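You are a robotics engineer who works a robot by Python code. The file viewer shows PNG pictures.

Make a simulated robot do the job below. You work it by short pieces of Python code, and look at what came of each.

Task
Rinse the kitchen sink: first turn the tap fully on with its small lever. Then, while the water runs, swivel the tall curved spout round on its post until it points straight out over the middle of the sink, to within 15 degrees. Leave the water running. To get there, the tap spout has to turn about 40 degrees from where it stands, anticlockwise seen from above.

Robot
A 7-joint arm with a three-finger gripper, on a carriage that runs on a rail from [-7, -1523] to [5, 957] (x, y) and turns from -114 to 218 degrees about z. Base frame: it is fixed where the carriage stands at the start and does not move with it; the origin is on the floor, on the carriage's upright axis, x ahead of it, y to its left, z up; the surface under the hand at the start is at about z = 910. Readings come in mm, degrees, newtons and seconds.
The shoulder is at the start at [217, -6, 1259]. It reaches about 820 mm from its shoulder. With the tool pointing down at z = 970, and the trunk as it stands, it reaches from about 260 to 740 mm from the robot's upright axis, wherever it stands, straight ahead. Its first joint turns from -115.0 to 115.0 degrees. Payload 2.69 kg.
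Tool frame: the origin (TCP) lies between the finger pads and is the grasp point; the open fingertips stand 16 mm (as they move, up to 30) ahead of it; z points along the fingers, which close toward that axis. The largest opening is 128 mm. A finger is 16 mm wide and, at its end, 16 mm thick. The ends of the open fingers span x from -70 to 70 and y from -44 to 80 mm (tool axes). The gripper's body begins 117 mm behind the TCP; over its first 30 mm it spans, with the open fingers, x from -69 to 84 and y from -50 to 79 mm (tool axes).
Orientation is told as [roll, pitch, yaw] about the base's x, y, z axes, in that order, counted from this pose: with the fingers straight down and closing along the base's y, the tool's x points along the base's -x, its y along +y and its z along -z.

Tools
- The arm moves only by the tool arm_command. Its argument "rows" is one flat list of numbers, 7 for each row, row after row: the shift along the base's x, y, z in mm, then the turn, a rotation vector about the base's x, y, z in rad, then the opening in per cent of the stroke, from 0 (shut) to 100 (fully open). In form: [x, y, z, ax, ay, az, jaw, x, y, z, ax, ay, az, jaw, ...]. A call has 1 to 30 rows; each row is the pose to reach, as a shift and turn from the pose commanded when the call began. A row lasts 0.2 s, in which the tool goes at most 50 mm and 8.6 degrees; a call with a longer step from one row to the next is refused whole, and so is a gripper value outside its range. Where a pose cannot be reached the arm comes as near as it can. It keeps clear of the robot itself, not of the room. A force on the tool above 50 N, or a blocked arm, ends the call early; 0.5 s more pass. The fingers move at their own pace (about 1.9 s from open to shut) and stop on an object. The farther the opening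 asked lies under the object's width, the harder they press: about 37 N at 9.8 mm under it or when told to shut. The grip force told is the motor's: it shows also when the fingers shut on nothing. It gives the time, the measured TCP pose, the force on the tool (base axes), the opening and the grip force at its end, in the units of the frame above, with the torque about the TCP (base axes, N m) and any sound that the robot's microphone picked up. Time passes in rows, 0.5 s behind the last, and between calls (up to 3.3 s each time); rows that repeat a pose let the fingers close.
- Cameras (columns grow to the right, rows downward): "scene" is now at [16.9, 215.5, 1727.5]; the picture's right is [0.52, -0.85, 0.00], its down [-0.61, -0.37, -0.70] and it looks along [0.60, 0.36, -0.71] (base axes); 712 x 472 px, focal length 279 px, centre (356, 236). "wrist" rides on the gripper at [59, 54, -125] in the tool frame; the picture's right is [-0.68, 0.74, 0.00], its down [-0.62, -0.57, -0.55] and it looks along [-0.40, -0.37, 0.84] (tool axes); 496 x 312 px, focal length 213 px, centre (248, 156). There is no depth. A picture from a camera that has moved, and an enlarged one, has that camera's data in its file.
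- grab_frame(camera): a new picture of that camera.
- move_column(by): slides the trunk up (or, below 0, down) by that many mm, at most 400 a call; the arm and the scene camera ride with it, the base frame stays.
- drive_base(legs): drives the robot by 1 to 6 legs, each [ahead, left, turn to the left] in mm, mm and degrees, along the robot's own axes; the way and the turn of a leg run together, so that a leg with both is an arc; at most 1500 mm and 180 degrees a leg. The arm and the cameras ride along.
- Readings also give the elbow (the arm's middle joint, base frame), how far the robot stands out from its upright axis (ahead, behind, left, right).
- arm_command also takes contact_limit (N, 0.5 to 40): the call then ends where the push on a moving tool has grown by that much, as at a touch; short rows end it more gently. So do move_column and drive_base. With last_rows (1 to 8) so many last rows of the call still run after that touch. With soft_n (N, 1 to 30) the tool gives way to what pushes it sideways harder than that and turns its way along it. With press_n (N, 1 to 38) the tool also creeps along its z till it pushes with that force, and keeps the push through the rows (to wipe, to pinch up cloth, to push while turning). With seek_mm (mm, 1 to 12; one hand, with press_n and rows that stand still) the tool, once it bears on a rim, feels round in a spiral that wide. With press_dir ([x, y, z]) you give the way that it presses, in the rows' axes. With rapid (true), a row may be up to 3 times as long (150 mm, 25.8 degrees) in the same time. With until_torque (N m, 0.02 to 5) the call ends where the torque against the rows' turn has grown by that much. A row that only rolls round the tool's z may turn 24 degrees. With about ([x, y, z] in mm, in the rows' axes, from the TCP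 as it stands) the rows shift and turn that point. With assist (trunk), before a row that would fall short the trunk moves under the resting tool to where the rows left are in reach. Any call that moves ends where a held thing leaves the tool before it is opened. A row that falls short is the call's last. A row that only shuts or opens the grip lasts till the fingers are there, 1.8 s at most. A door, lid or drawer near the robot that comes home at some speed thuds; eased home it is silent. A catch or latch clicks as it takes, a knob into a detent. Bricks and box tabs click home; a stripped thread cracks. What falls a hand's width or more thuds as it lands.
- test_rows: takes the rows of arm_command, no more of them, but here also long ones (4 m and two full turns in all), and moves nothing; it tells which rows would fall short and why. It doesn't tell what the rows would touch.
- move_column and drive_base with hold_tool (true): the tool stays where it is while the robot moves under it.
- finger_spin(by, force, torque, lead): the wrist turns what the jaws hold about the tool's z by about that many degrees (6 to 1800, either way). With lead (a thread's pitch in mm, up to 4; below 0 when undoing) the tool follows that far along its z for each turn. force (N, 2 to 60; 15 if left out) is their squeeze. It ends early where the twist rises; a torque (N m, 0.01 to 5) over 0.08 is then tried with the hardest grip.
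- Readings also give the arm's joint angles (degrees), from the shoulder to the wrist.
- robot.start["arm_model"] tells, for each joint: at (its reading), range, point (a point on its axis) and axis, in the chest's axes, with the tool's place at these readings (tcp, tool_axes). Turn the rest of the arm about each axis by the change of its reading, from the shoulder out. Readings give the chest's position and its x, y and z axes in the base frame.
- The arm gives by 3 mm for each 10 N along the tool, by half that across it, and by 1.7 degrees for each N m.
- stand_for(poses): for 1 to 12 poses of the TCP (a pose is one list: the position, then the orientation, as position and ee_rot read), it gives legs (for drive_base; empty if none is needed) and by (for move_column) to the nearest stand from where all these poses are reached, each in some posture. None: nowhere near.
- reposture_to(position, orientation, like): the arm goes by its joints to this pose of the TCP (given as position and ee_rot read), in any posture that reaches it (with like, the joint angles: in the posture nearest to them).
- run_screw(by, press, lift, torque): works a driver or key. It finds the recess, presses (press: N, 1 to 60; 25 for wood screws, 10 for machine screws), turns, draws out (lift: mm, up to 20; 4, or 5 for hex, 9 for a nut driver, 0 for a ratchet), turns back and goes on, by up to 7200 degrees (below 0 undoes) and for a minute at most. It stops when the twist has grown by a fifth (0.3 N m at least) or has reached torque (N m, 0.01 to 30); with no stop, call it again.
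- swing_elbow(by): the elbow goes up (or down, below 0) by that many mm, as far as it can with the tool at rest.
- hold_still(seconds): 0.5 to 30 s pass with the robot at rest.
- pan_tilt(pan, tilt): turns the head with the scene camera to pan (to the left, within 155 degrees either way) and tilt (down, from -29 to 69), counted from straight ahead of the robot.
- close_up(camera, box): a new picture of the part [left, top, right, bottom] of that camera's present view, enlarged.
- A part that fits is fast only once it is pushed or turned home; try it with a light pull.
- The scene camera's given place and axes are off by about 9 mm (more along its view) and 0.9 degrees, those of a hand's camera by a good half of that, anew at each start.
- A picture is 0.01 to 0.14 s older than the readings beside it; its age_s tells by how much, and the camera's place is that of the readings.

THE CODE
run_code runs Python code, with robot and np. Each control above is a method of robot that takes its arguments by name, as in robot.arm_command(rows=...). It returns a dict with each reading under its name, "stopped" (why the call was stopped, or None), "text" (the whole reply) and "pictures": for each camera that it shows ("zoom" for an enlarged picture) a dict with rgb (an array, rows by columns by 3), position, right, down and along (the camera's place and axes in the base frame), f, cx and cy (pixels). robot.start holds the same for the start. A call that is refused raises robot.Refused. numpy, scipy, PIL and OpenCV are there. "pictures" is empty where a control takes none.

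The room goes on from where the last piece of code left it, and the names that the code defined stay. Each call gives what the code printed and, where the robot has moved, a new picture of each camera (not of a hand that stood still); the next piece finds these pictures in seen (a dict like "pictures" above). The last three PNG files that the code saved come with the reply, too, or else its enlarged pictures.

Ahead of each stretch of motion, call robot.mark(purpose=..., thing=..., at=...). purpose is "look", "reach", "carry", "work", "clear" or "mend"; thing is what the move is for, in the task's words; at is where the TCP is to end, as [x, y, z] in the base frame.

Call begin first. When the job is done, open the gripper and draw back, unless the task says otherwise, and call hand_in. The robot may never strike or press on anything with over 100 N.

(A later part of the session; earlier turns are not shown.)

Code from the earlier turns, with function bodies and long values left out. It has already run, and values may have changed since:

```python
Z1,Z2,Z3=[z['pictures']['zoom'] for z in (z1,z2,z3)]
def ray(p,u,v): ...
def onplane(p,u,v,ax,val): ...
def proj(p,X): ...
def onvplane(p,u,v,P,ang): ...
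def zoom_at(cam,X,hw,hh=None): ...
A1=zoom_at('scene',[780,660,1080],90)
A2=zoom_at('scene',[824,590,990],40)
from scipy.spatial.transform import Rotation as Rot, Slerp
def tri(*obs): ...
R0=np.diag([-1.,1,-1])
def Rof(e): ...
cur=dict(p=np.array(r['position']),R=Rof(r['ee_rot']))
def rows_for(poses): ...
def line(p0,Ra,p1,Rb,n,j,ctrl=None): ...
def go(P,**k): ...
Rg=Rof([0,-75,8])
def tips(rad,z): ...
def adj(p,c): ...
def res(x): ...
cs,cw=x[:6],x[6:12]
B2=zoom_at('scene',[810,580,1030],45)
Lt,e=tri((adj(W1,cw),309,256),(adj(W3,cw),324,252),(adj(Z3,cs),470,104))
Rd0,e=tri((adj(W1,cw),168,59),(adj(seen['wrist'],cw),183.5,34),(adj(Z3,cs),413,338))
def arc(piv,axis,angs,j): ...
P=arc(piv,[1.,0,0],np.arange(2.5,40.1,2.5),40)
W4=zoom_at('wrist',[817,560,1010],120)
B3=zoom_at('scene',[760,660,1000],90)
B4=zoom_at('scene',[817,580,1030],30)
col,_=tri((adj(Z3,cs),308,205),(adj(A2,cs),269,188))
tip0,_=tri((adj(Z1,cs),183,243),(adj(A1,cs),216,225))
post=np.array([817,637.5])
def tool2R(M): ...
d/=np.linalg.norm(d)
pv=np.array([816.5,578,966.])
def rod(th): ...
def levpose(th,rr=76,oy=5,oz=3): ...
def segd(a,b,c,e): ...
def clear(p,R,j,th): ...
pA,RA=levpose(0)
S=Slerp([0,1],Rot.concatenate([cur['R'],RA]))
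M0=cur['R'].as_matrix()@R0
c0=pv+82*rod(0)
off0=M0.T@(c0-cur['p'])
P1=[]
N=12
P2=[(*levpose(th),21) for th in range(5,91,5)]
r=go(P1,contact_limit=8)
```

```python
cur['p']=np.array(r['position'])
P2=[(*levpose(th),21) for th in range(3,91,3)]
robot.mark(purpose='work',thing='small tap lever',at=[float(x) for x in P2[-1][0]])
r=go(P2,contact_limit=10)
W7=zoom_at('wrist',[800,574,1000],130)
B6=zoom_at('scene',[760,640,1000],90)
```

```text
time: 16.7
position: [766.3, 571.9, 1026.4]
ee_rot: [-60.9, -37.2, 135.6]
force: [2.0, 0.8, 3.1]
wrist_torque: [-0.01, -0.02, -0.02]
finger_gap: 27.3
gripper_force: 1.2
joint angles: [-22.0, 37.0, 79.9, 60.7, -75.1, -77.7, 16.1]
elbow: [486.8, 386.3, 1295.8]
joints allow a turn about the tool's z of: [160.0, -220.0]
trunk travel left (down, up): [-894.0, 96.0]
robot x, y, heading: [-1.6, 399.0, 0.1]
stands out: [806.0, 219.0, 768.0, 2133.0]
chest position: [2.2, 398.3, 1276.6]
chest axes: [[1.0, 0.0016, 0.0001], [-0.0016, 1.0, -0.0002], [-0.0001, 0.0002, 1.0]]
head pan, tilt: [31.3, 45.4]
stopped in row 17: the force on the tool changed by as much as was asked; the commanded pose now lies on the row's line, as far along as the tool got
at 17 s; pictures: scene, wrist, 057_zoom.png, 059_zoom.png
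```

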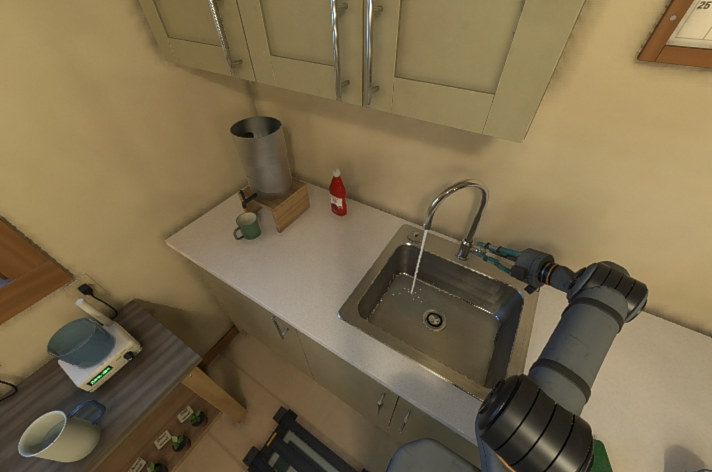

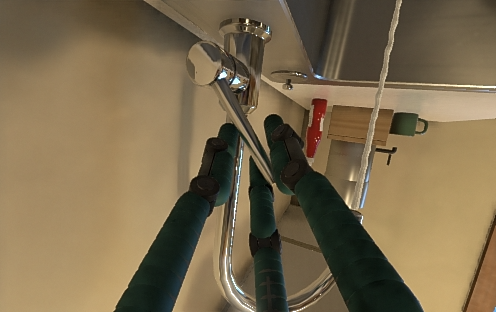

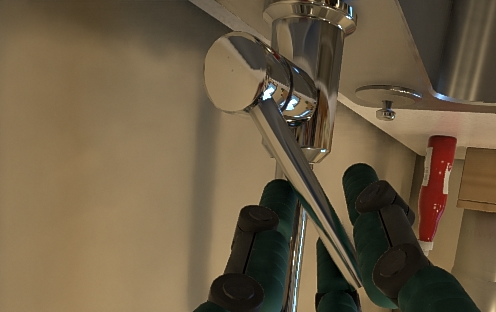

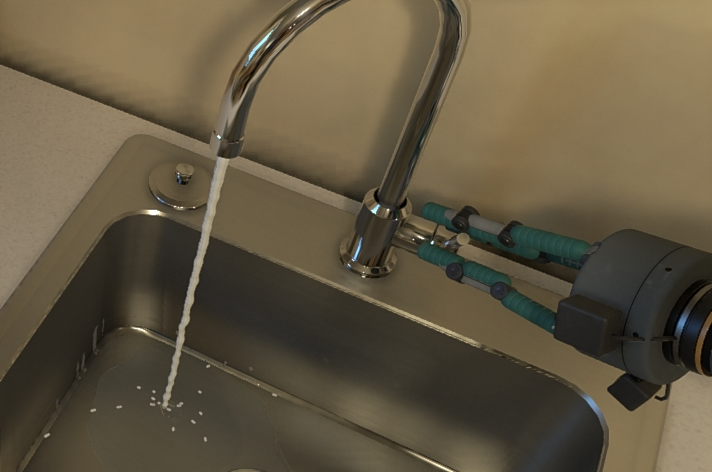

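```python
B7=zoom_at('scene',[780,580,1020],30)
L2,e=tri((adj(B6,cs),463,239),(adj(W7,cw),357,284));print(L2,e,np.degrees(np.arctan2(pv[0]-L2[0],L2[2]-pv[2])),np.linalg.norm(L2-pv))
for th in (35,40,45): print(th,proj(adj(B7,cs),pv+103.5*rod(th)),proj(adj(W7,cw),pv+103.5*rod(th)))
W8=zoom_at('wrist',tip0,60)
print(proj(adj(W8,cw),tip0))
P0=np.array([817,638,0.]);ang0=np.degrees(np.arctan2(*(tip0-P0)[[1,0]]));print(ang0,np.linalg.norm((tip0-P0)[:2]))
for uv in [(184,258),(183,243),(179,190),(190,140),(225,96),(270,70),(320,60),(370,75),(405,108),(415,150)]:
    X=onvplane(adj(Z1,cs),*uv,P0,ang0);print(uv,X,np.linalg.norm((X-P0)[:2]))
```

```text
[ 751.   572.3 1042.4] [0.2, 0.2] 40.61827453339582 100.75411554846694
35 [447.5 222.9] [339.5 300.5]
40 [434.6 252.8] [358.3 291.3]
45 [421.4 283.1] [376.9 279.9]
[258.8 161.3]
139.1419202716014 191.5190426000992
(184, 258) [ 671.7  763.7 1113.1] 192.07581139022432
(183, 243) [ 672.1  763.3 1127.2] 191.583616602785
(179, 190) [ 673.1  762.5 1174.8] 190.268327006296
(190, 140) [ 682.1  754.6 1214.9] 178.29673167075464
(225, 96) [ 703.6  736.1 1245.2] 149.9158301515648
(270, 70) [ 729.4  713.7 1259.6] 115.78879531329532
(320, 60) [ 757.7  689.3 1261.1] 78.37897998023998
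(370, 75) [ 786.6  664.3 1242.8] 40.1986091218278
(405, 108) [ 808.   645.8 1210.8] 11.855750126585722
(415, 150) [ 815.2  639.6 1172.8] 2.373122876421427
at 17 s; pictures: 062_zoom.png, 064_zoom.png
```

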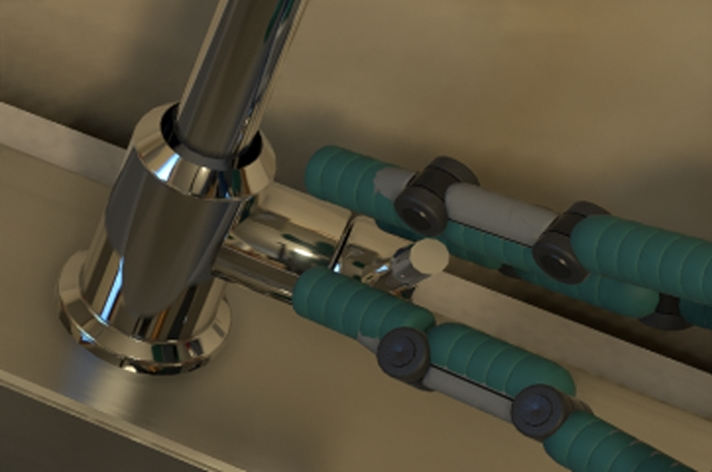

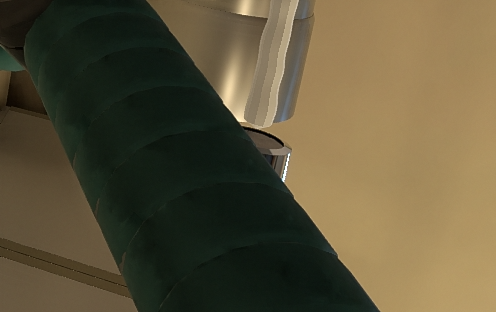

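```python
from scipy.interpolate import CubicSpline
up=np.array([0,0,1.])
def er(a): return np.array([np.cos(np.radians(a)),np.sin(np.radians(a)),0])
def spoutpose(a,back=0,phi=20,beta=22,oy=6.8,oz=4):
    f,be=np.radians([phi,beta]);G=P0+185*er(a)+1201*up
    xt=np.sin(f)*er(a)-np.cos(f)*up;n=-(np.cos(f)*er(a)+np.sin(f)*up)
    zt=np.cos(be)*n+np.sin(be)*er(a-90);yt=np.cross(zt,xt)
    return G-oy*yt-(oz+back)*zt,tool2R(np.array([xt,yt,zt]).T)
def spoutpts(a):
    o=[P0+z*up for z in np.arange(910,1170,4)]
    o+=[P0+(95.5+95.5*np.cos(t))*er(a)+(1169+95*np.sin(t))*up for t in np.linspace(np.pi,0,80)]
    o+=[P0+191*er(a)+z*up for z in np.arange(1169,800,-4)]
    return np.array(o)
levpts=np.array([pv+s*rod(40.5) for s in np.arange(0,102,2)])
def handclear(p,R,j,a):
    M=R.as_matrix()@R0;rad=j*1.283/2+8;pts=[];rr=[]
    for an in np.radians([90,-30,210]):
        for z in np.arange(-120,26,5):
            k=rad+(4 if z<-5 else 0);pts.append([k*np.cos(an),k*np.sin(an),z]);rr.append(12 if z<-5 else 8)
    pts+=[[0,0,-160],[65,60,-125],[0,0,-280]];rr+=[80,30,75]
    X=p+np.array(pts)@M.T;rr=np.array(rr)
    f=lambda Q:(np.linalg.norm(X[:,None]-Q[None],axis=2).min(1)-rr).min()
    return round(f(levpts)-5.5,1),round(f(spoutpts(a))-12.5,1)
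pS,RS=spoutpose(ang0,back=70,oy=9)
p0=cur['p'].copy();Rc=cur['R'];yt=(Rc.as_matrix()@R0)[:,1]
P3=[(p0-s*d-1.5*yt,Rc,j) for s,j in ((3,30),(14,36),(33,40),(56,44))]
a0=P3[-1][0];c1=a0-110*d+np.array([-20,0,20]);c2=np.array([510,760,1260.]);N=17
S=Slerp([0,1],Rot.concatenate([Rc,RS]));print(pS,np.degrees((RS*Rc.inv()).magnitude()))
for i in range(1,N+1):
    t=i/N;ts=0.5*t+0.5*(3*t*t-2*t**3)
    P3.append(((1-t)**3*a0+3*(1-t)**2*t*c1+3*(1-t)*t*t*c2+t**3*pS,S(ts),min(62,44+3*i)))
pp=p0
for p,R,j in P3: print(p,round(np.linalg.norm(p-pp)),j,handclear(p,R,j,ang0));pp=p
print(robot.test_rows(rows=rows_for(P3+[(*spoutpose(a),28) for a in (ang0,150,160,170,180)]+[(*spoutpose(180,back=bk),62) for bk in (50,100)]))['text'])
```

```text
[ 607.1  771.9 1223.3] 112.60897424370386
[ 766.2  569.4 1028.6] 3 30 (np.float64(1.8), np.float64(36.1))
[ 761.8  560.3 1032.9] 11 36 (np.float64(5.8), np.float64(44.5))
[ 754.2  544.5 1040.3] 19 40 (np.float64(8.0), np.float64(60.3))
[ 745.   525.4 1049.3] 23 44 (np.float64(17.0), np.float64(79.8))
[ 732.7  513.5 1061.2] 21 47 (np.float64(36.6), np.float64(95.6))
[ 718.6  509.3 1074.6] 20 50 (np.float64(47.7), np.float64(106.9))
[ 703.2  512.  1089. ] 21 53 (np.float64(58.6), np.float64(114.8))
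[ 686.9  520.7 1104.3] 24 56 (np.float64(64.1), np.float64(120.5))
[ 670.3  534.5 1119.9] 27 59 (np.float64(71.4), np.float64(125.3))
[ 653.7  552.5 1135.8] 29 62 (np.float64(82.5), np.float64(129.9))
[ 637.7  573.8 1151.4] 31 62 (np.float64(98.4), np.float64(128.0))
[ 622.7  597.5 1166.4] 32 62 (np.float64(118.3), np.float64(106.9))
[ 609.   622.7 1180.6] 32 62 (np.float64(140.9), np.float64(87.3))
[ 597.3  648.5 1193.6] 31 62 (np.float64(164.6), np.float64(70.7))
[ 588.   674.1 1205. ] 30 62 (np.float64(188.1), np.float64(59.3))
[ 581.5  698.5 1214.7] 27 62 (np.float64(209.9), np.float64(54.0))
[ 578.2  720.9 1222.1] 24 62 (np.float64(228.9), np.float64(53.6))
[ 578.7  740.3 1227. ] 20 62 (np.float64(243.6), np.float64(54.7))
[ 583.4  755.8 1229. ] 16 62 (np.float64(252.9), np.float64(54.4))
[ 592.7  766.7 1227.9] 14 62 (np.float64(255.4), np.float64(50.4))
[ 607.1  771.9 1223.3] 16 62 (np.float64(250.1), np.float64(41.6))
every row is in reach
at 17 s; pictures: scene, wrist
```

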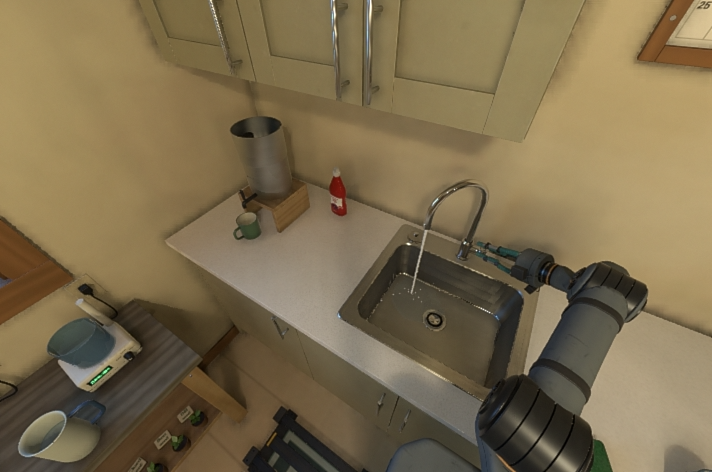

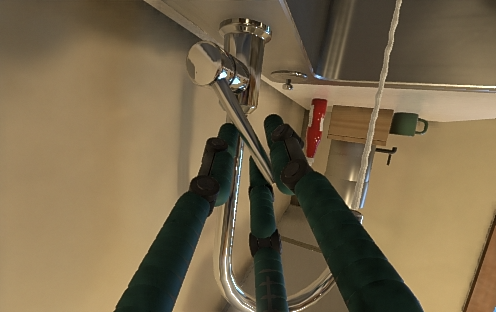

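```python
robot.mark(purpose='clear',thing='small tap lever',at=[float(x) for x in P3[3][0]])
r=go(P3[:4])
if r['stopped'] is None:
    robot.mark(purpose='reach',thing='tall curved spout',at=[float(x) for x in pS])
    r=go(P3[4:])
G0=P0+185*er(ang0)+1201*up
W9=zoom_at('wrist',G0,120)
B8=zoom_at('scene',[760,640,1050],80)
from PIL import Image,ImageDraw
def overlay(p,c,pts,name):
    im=Image.fromarray(p['rgb']);D=ImageDraw.Draw(im)
    for X in pts:
        u,v=proj(adj(p,c),X);D.ellipse([u-1.5,v-1.5,u+1.5,v+1.5],fill='red')
    im.save(name)
overlay(W9,cw,spoutpts(ang0)[::3],'w.png');overlay(B8,cs,np.r_[spoutpts(ang0)[::3],levpts[-1:]],'s.png')
```

```text
time: 18.0
position: [745.9, 524.1, 1049.5]
ee_rot: [-60.7, -37.3, 135.3]
force: [-0.5, 0.2, -0.5]
wrist_torque: [-0.02, 0.0, 0.03]
finger_gap: 56.4
gripper_force: 0.1
joint angles: [-21.0, 42.1, 74.1, 68.5, -77.4, -81.8, 14.8]
elbow: [477.8, 351.6, 1321.8]
joints allow a turn about the tool's z of: [160.0, -230.0]
trunk travel left (down, up): [-894.0, 96.0]
robot x, y, heading: [-1.6, 399.0, 0.1]
stands out: [797.0, 218.0, 768.0, 2133.0]
chest position: [2.3, 397.8, 1276.7]
chest axes: [[1.0, 0.0015, 0.0], [-0.0015, 1.0, 0.0001], [0.0, -0.0001, 1.0]]
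head pan, tilt: [31.3, 45.4]
time: 21.9
position: [607.2, 771.2, 1223.8]
ee_rot: [21.9, -70.0, -40.8]
force: [-0.4, 0.8, 0.3]
wrist_torque: [0.01, 0.0, 0.03]
finger_gap: 79.3
gripper_force: 0.2
joint angles: [-89.9, 44.8, 45.2, 90.3, 103.0, -68.1, -21.0]
elbow: [225.1, 718.0, 1454.2]
joints allow a turn about the tool's z of: [70.0, -160.0]
trunk travel left (down, up): [-894.0, 96.0]
robot x, y, heading: [-1.6, 399.0, 0.1]
stands out: [653.0, 218.0, 768.0, 2133.0]
chest position: [1.7, 397.8, 1276.9]
chest axes: [[1.0, 0.0016, 0.0005], [-0.0016, 1.0, 0.0002], [-0.0005, -0.0002, 1.0]]
head pan, tilt: [31.3, 45.4]
at 22 s; pictures: scene, wrist, w.png, s.png
```

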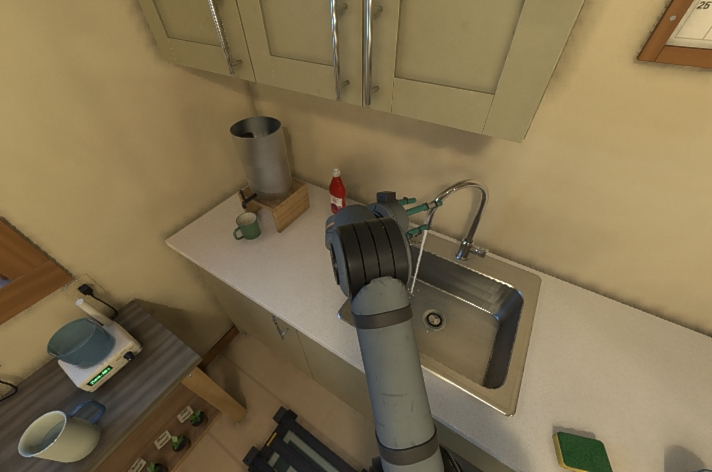

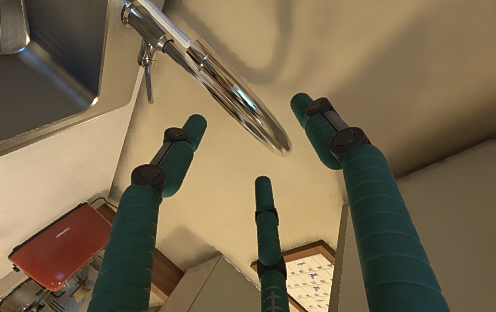

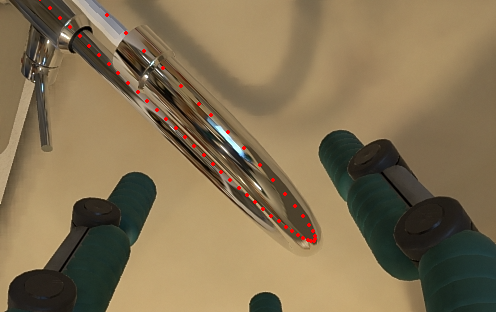

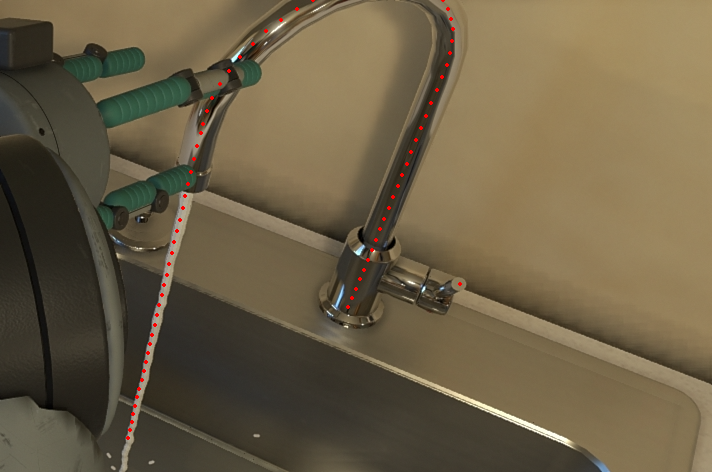

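```python
a1=139.7
pG,RG=spoutpose(a1)
robot.mark(purpose='reach',thing='tall curved spout',at=[float(x) for x in pG])
P=line(cur['p'],cur['R'],pG,RG,5,62)
P[-1]=(pG,RG,54)
P+=[(pG,RG,27)]
r=go(P)
W10=zoom_at('wrist',G0,120)
```

```text
time: 24.6
position: [671.4, 751.4, 1201.7]
ee_rot: [22.0, -69.9, -40.6]
force: [0.1, -0.4, -0.5]
wrist_torque: [0.15, -0.05, -0.1]
finger_gap: 37.0
gripper_force: 9.1
joint angles: [-82.1, 42.8, 50.8, 84.5, 96.6, -62.9, -22.1]
elbow: [272.0, 710.5, 1431.4]
joints allow a turn about the tool's z of: [100.0, -160.0]
trunk travel left (down, up): [-894.0, 96.0]
robot x, y, heading: [-1.6, 399.0, 0.1]
stands out: [711.0, 218.0, 768.0, 2133.0]
chest position: [2.2, 398.0, 1276.9]
chest axes: [[1.0, 0.0015, 0.0], [-0.0015, 1.0, 0.0], [0.0, 0.0, 1.0]]
head pan, tilt: [31.3, 45.4]
at 25 s; pictures: scene, wrist, 076_zoom.png
```

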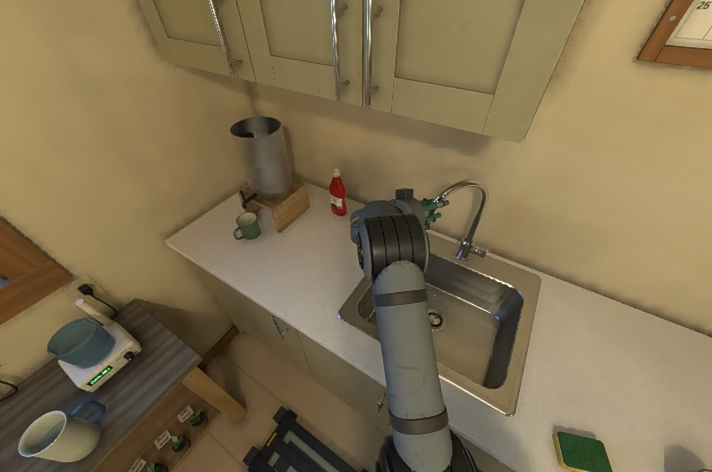

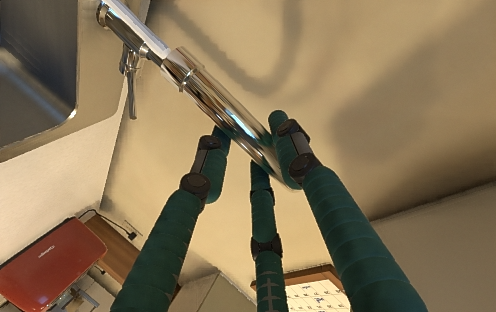

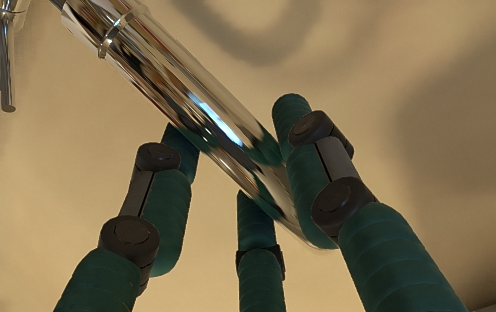

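```python
P=[(*spoutpose(a),27) for a in np.linspace(a1,180.3,21)[1:]]
robot.mark(purpose='work',thing='tall curved spout',at=[float(x) for x in P[-1][0]])
r=go(P,contact_limit=20)
B9=zoom_at('scene',[720,640,1020],100)
```

```text
time: 30.9
position: [631.4, 629.0, 1202.3]
ee_rot: [22.5, -69.6, -0.2]
force: [-0.7, -0.7, -1.0]
wrist_torque: [0.18, 0.17, -0.02]
finger_gap: 36.5
gripper_force: 7.8
joint angles: [-74.6, 80.3, 32.0, 130.1, -16.0, -65.5, 36.3]
elbow: [283.3, 532.5, 1499.4]
joints allow a turn about the tool's z of: [140.0, -210.0]
trunk travel left (down, up): [-894.0, 96.0]
robot x, y, heading: [-1.6, 399.0, 0.1]
stands out: [674.0, 219.0, 768.0, 2133.0]
chest position: [2.6, 398.0, 1276.9]
chest axes: [[1.0, 0.0015, -0.0003], [-0.0015, 1.0, 0.0], [0.0003, 0.0, 1.0]]
head pan, tilt: [31.3, 45.4]
at 31 s; pictures: scene, wrist, 080_zoom.png
```

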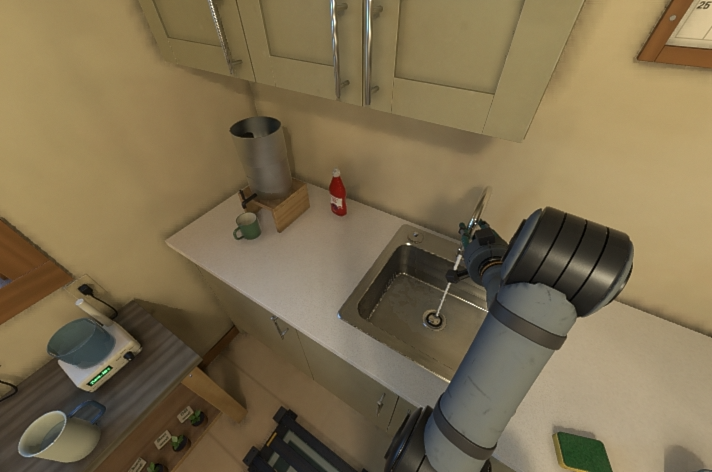

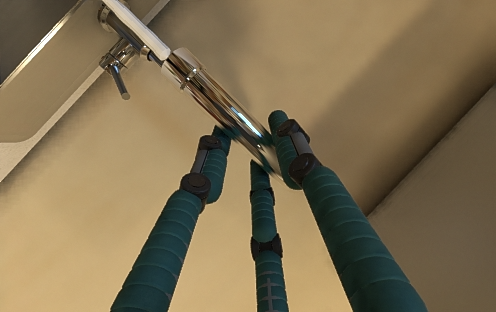

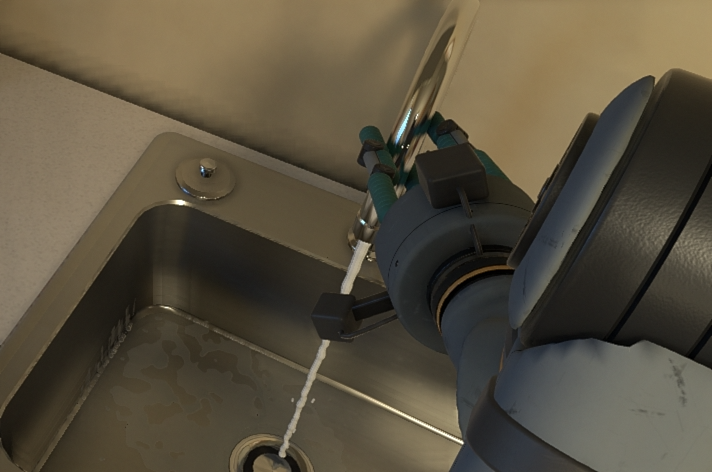

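```python
P=[(*spoutpose(180.3),50)]+[(*spoutpose(180.3,back=bk),j) for bk,j in ((10,60),(32,70),(62,80),(92,90),(113,100),(120,100))]
t=robot.test_rows(rows=rows_for(P))['text'];print(t,[handclear(*p,180) for p in P])
if t.startswith('every row'):
    robot.mark(purpose='clear',thing='tall curved spout',at=[float(x) for x in P[-1][0]])
    r=go(P)
    B10=zoom_at('scene',[700,640,1020],110)
    W11=zoom_at('wrist',[740,610,1060],110)
    overlay(W11,cw,np.r_[spoutpts(180)[::3],levpts[::10]],'w.png');overlay(B10,cs,np.r_[spoutpts(180)[::3],levpts[-1:]],'s.png')
```

```text
every row is in reach [(np.float64(149.7), np.float64(4.6)), (np.float64(152.4), np.float64(6.7)), (np.float64(165.1), np.float64(16.2)), (np.float64(186.5), np.float64(40.3)), (np.float64(210.1), np.float64(68.3)), (np.float64(226.9), np.float64(89.4)), (np.float64(233.4), np.float64(95.7))]
time: 33.9
position: [527.2, 582.8, 1239.7]
ee_rot: [21.5, -69.9, 0.6]
force: [0.6, -0.3, 0.1]
wrist_torque: [-0.02, -0.02, 0.02]
finger_gap: 127.9
gripper_force: 0.1
joint angles: [-92.4, 111.3, 19.7, 140.5, -30.4, -67.3, 41.7]
elbow: [177.7, 515.7, 1531.8]
joints allow a turn about the tool's z of: [130.0, -210.0]
trunk travel left (down, up): [-894.0, 96.0]
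robot x, y, heading: [-1.6, 399.0, 0.1]
stands out: [579.0, 219.0, 768.0, 2133.0]
chest position: [2.4, 398.0, 1277.1]
chest axes: [[1.0, 0.0015, -0.0001], [-0.0015, 1.0, 0.0], [0.0001, 0.0, 1.0]]
head pan, tilt: [31.3, 45.4]
at 34 s; pictures: scene, wrist, w.png, s.png
```

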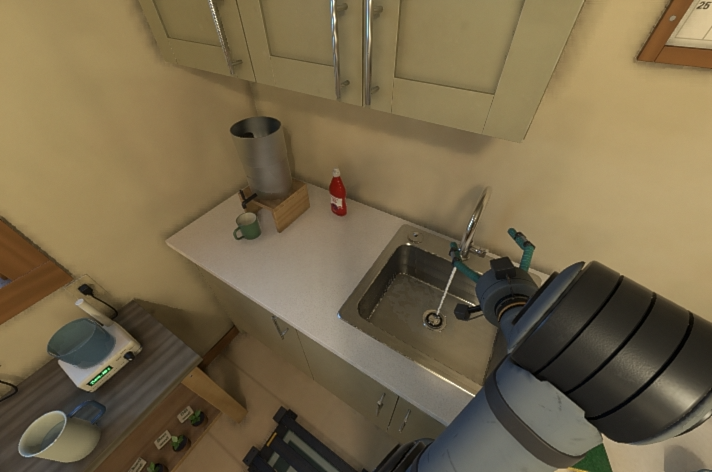

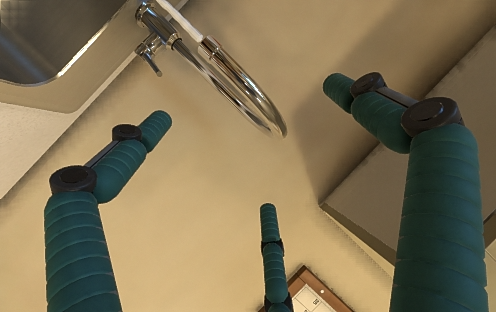

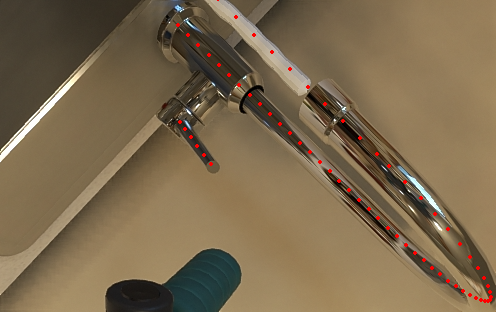

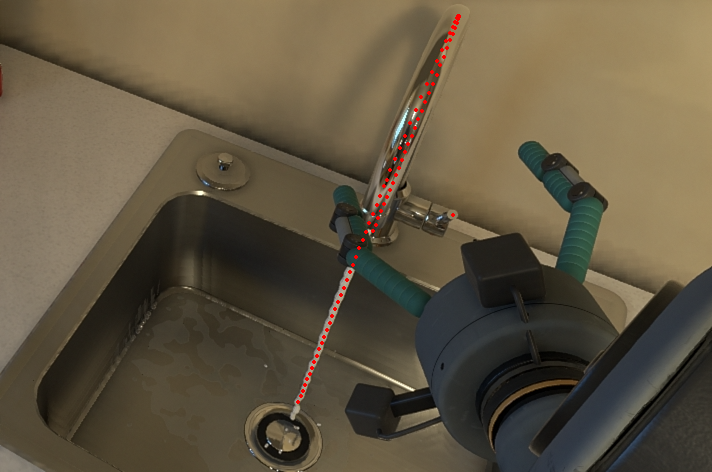

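Request:
hand_in()

```text
Handed in.
```

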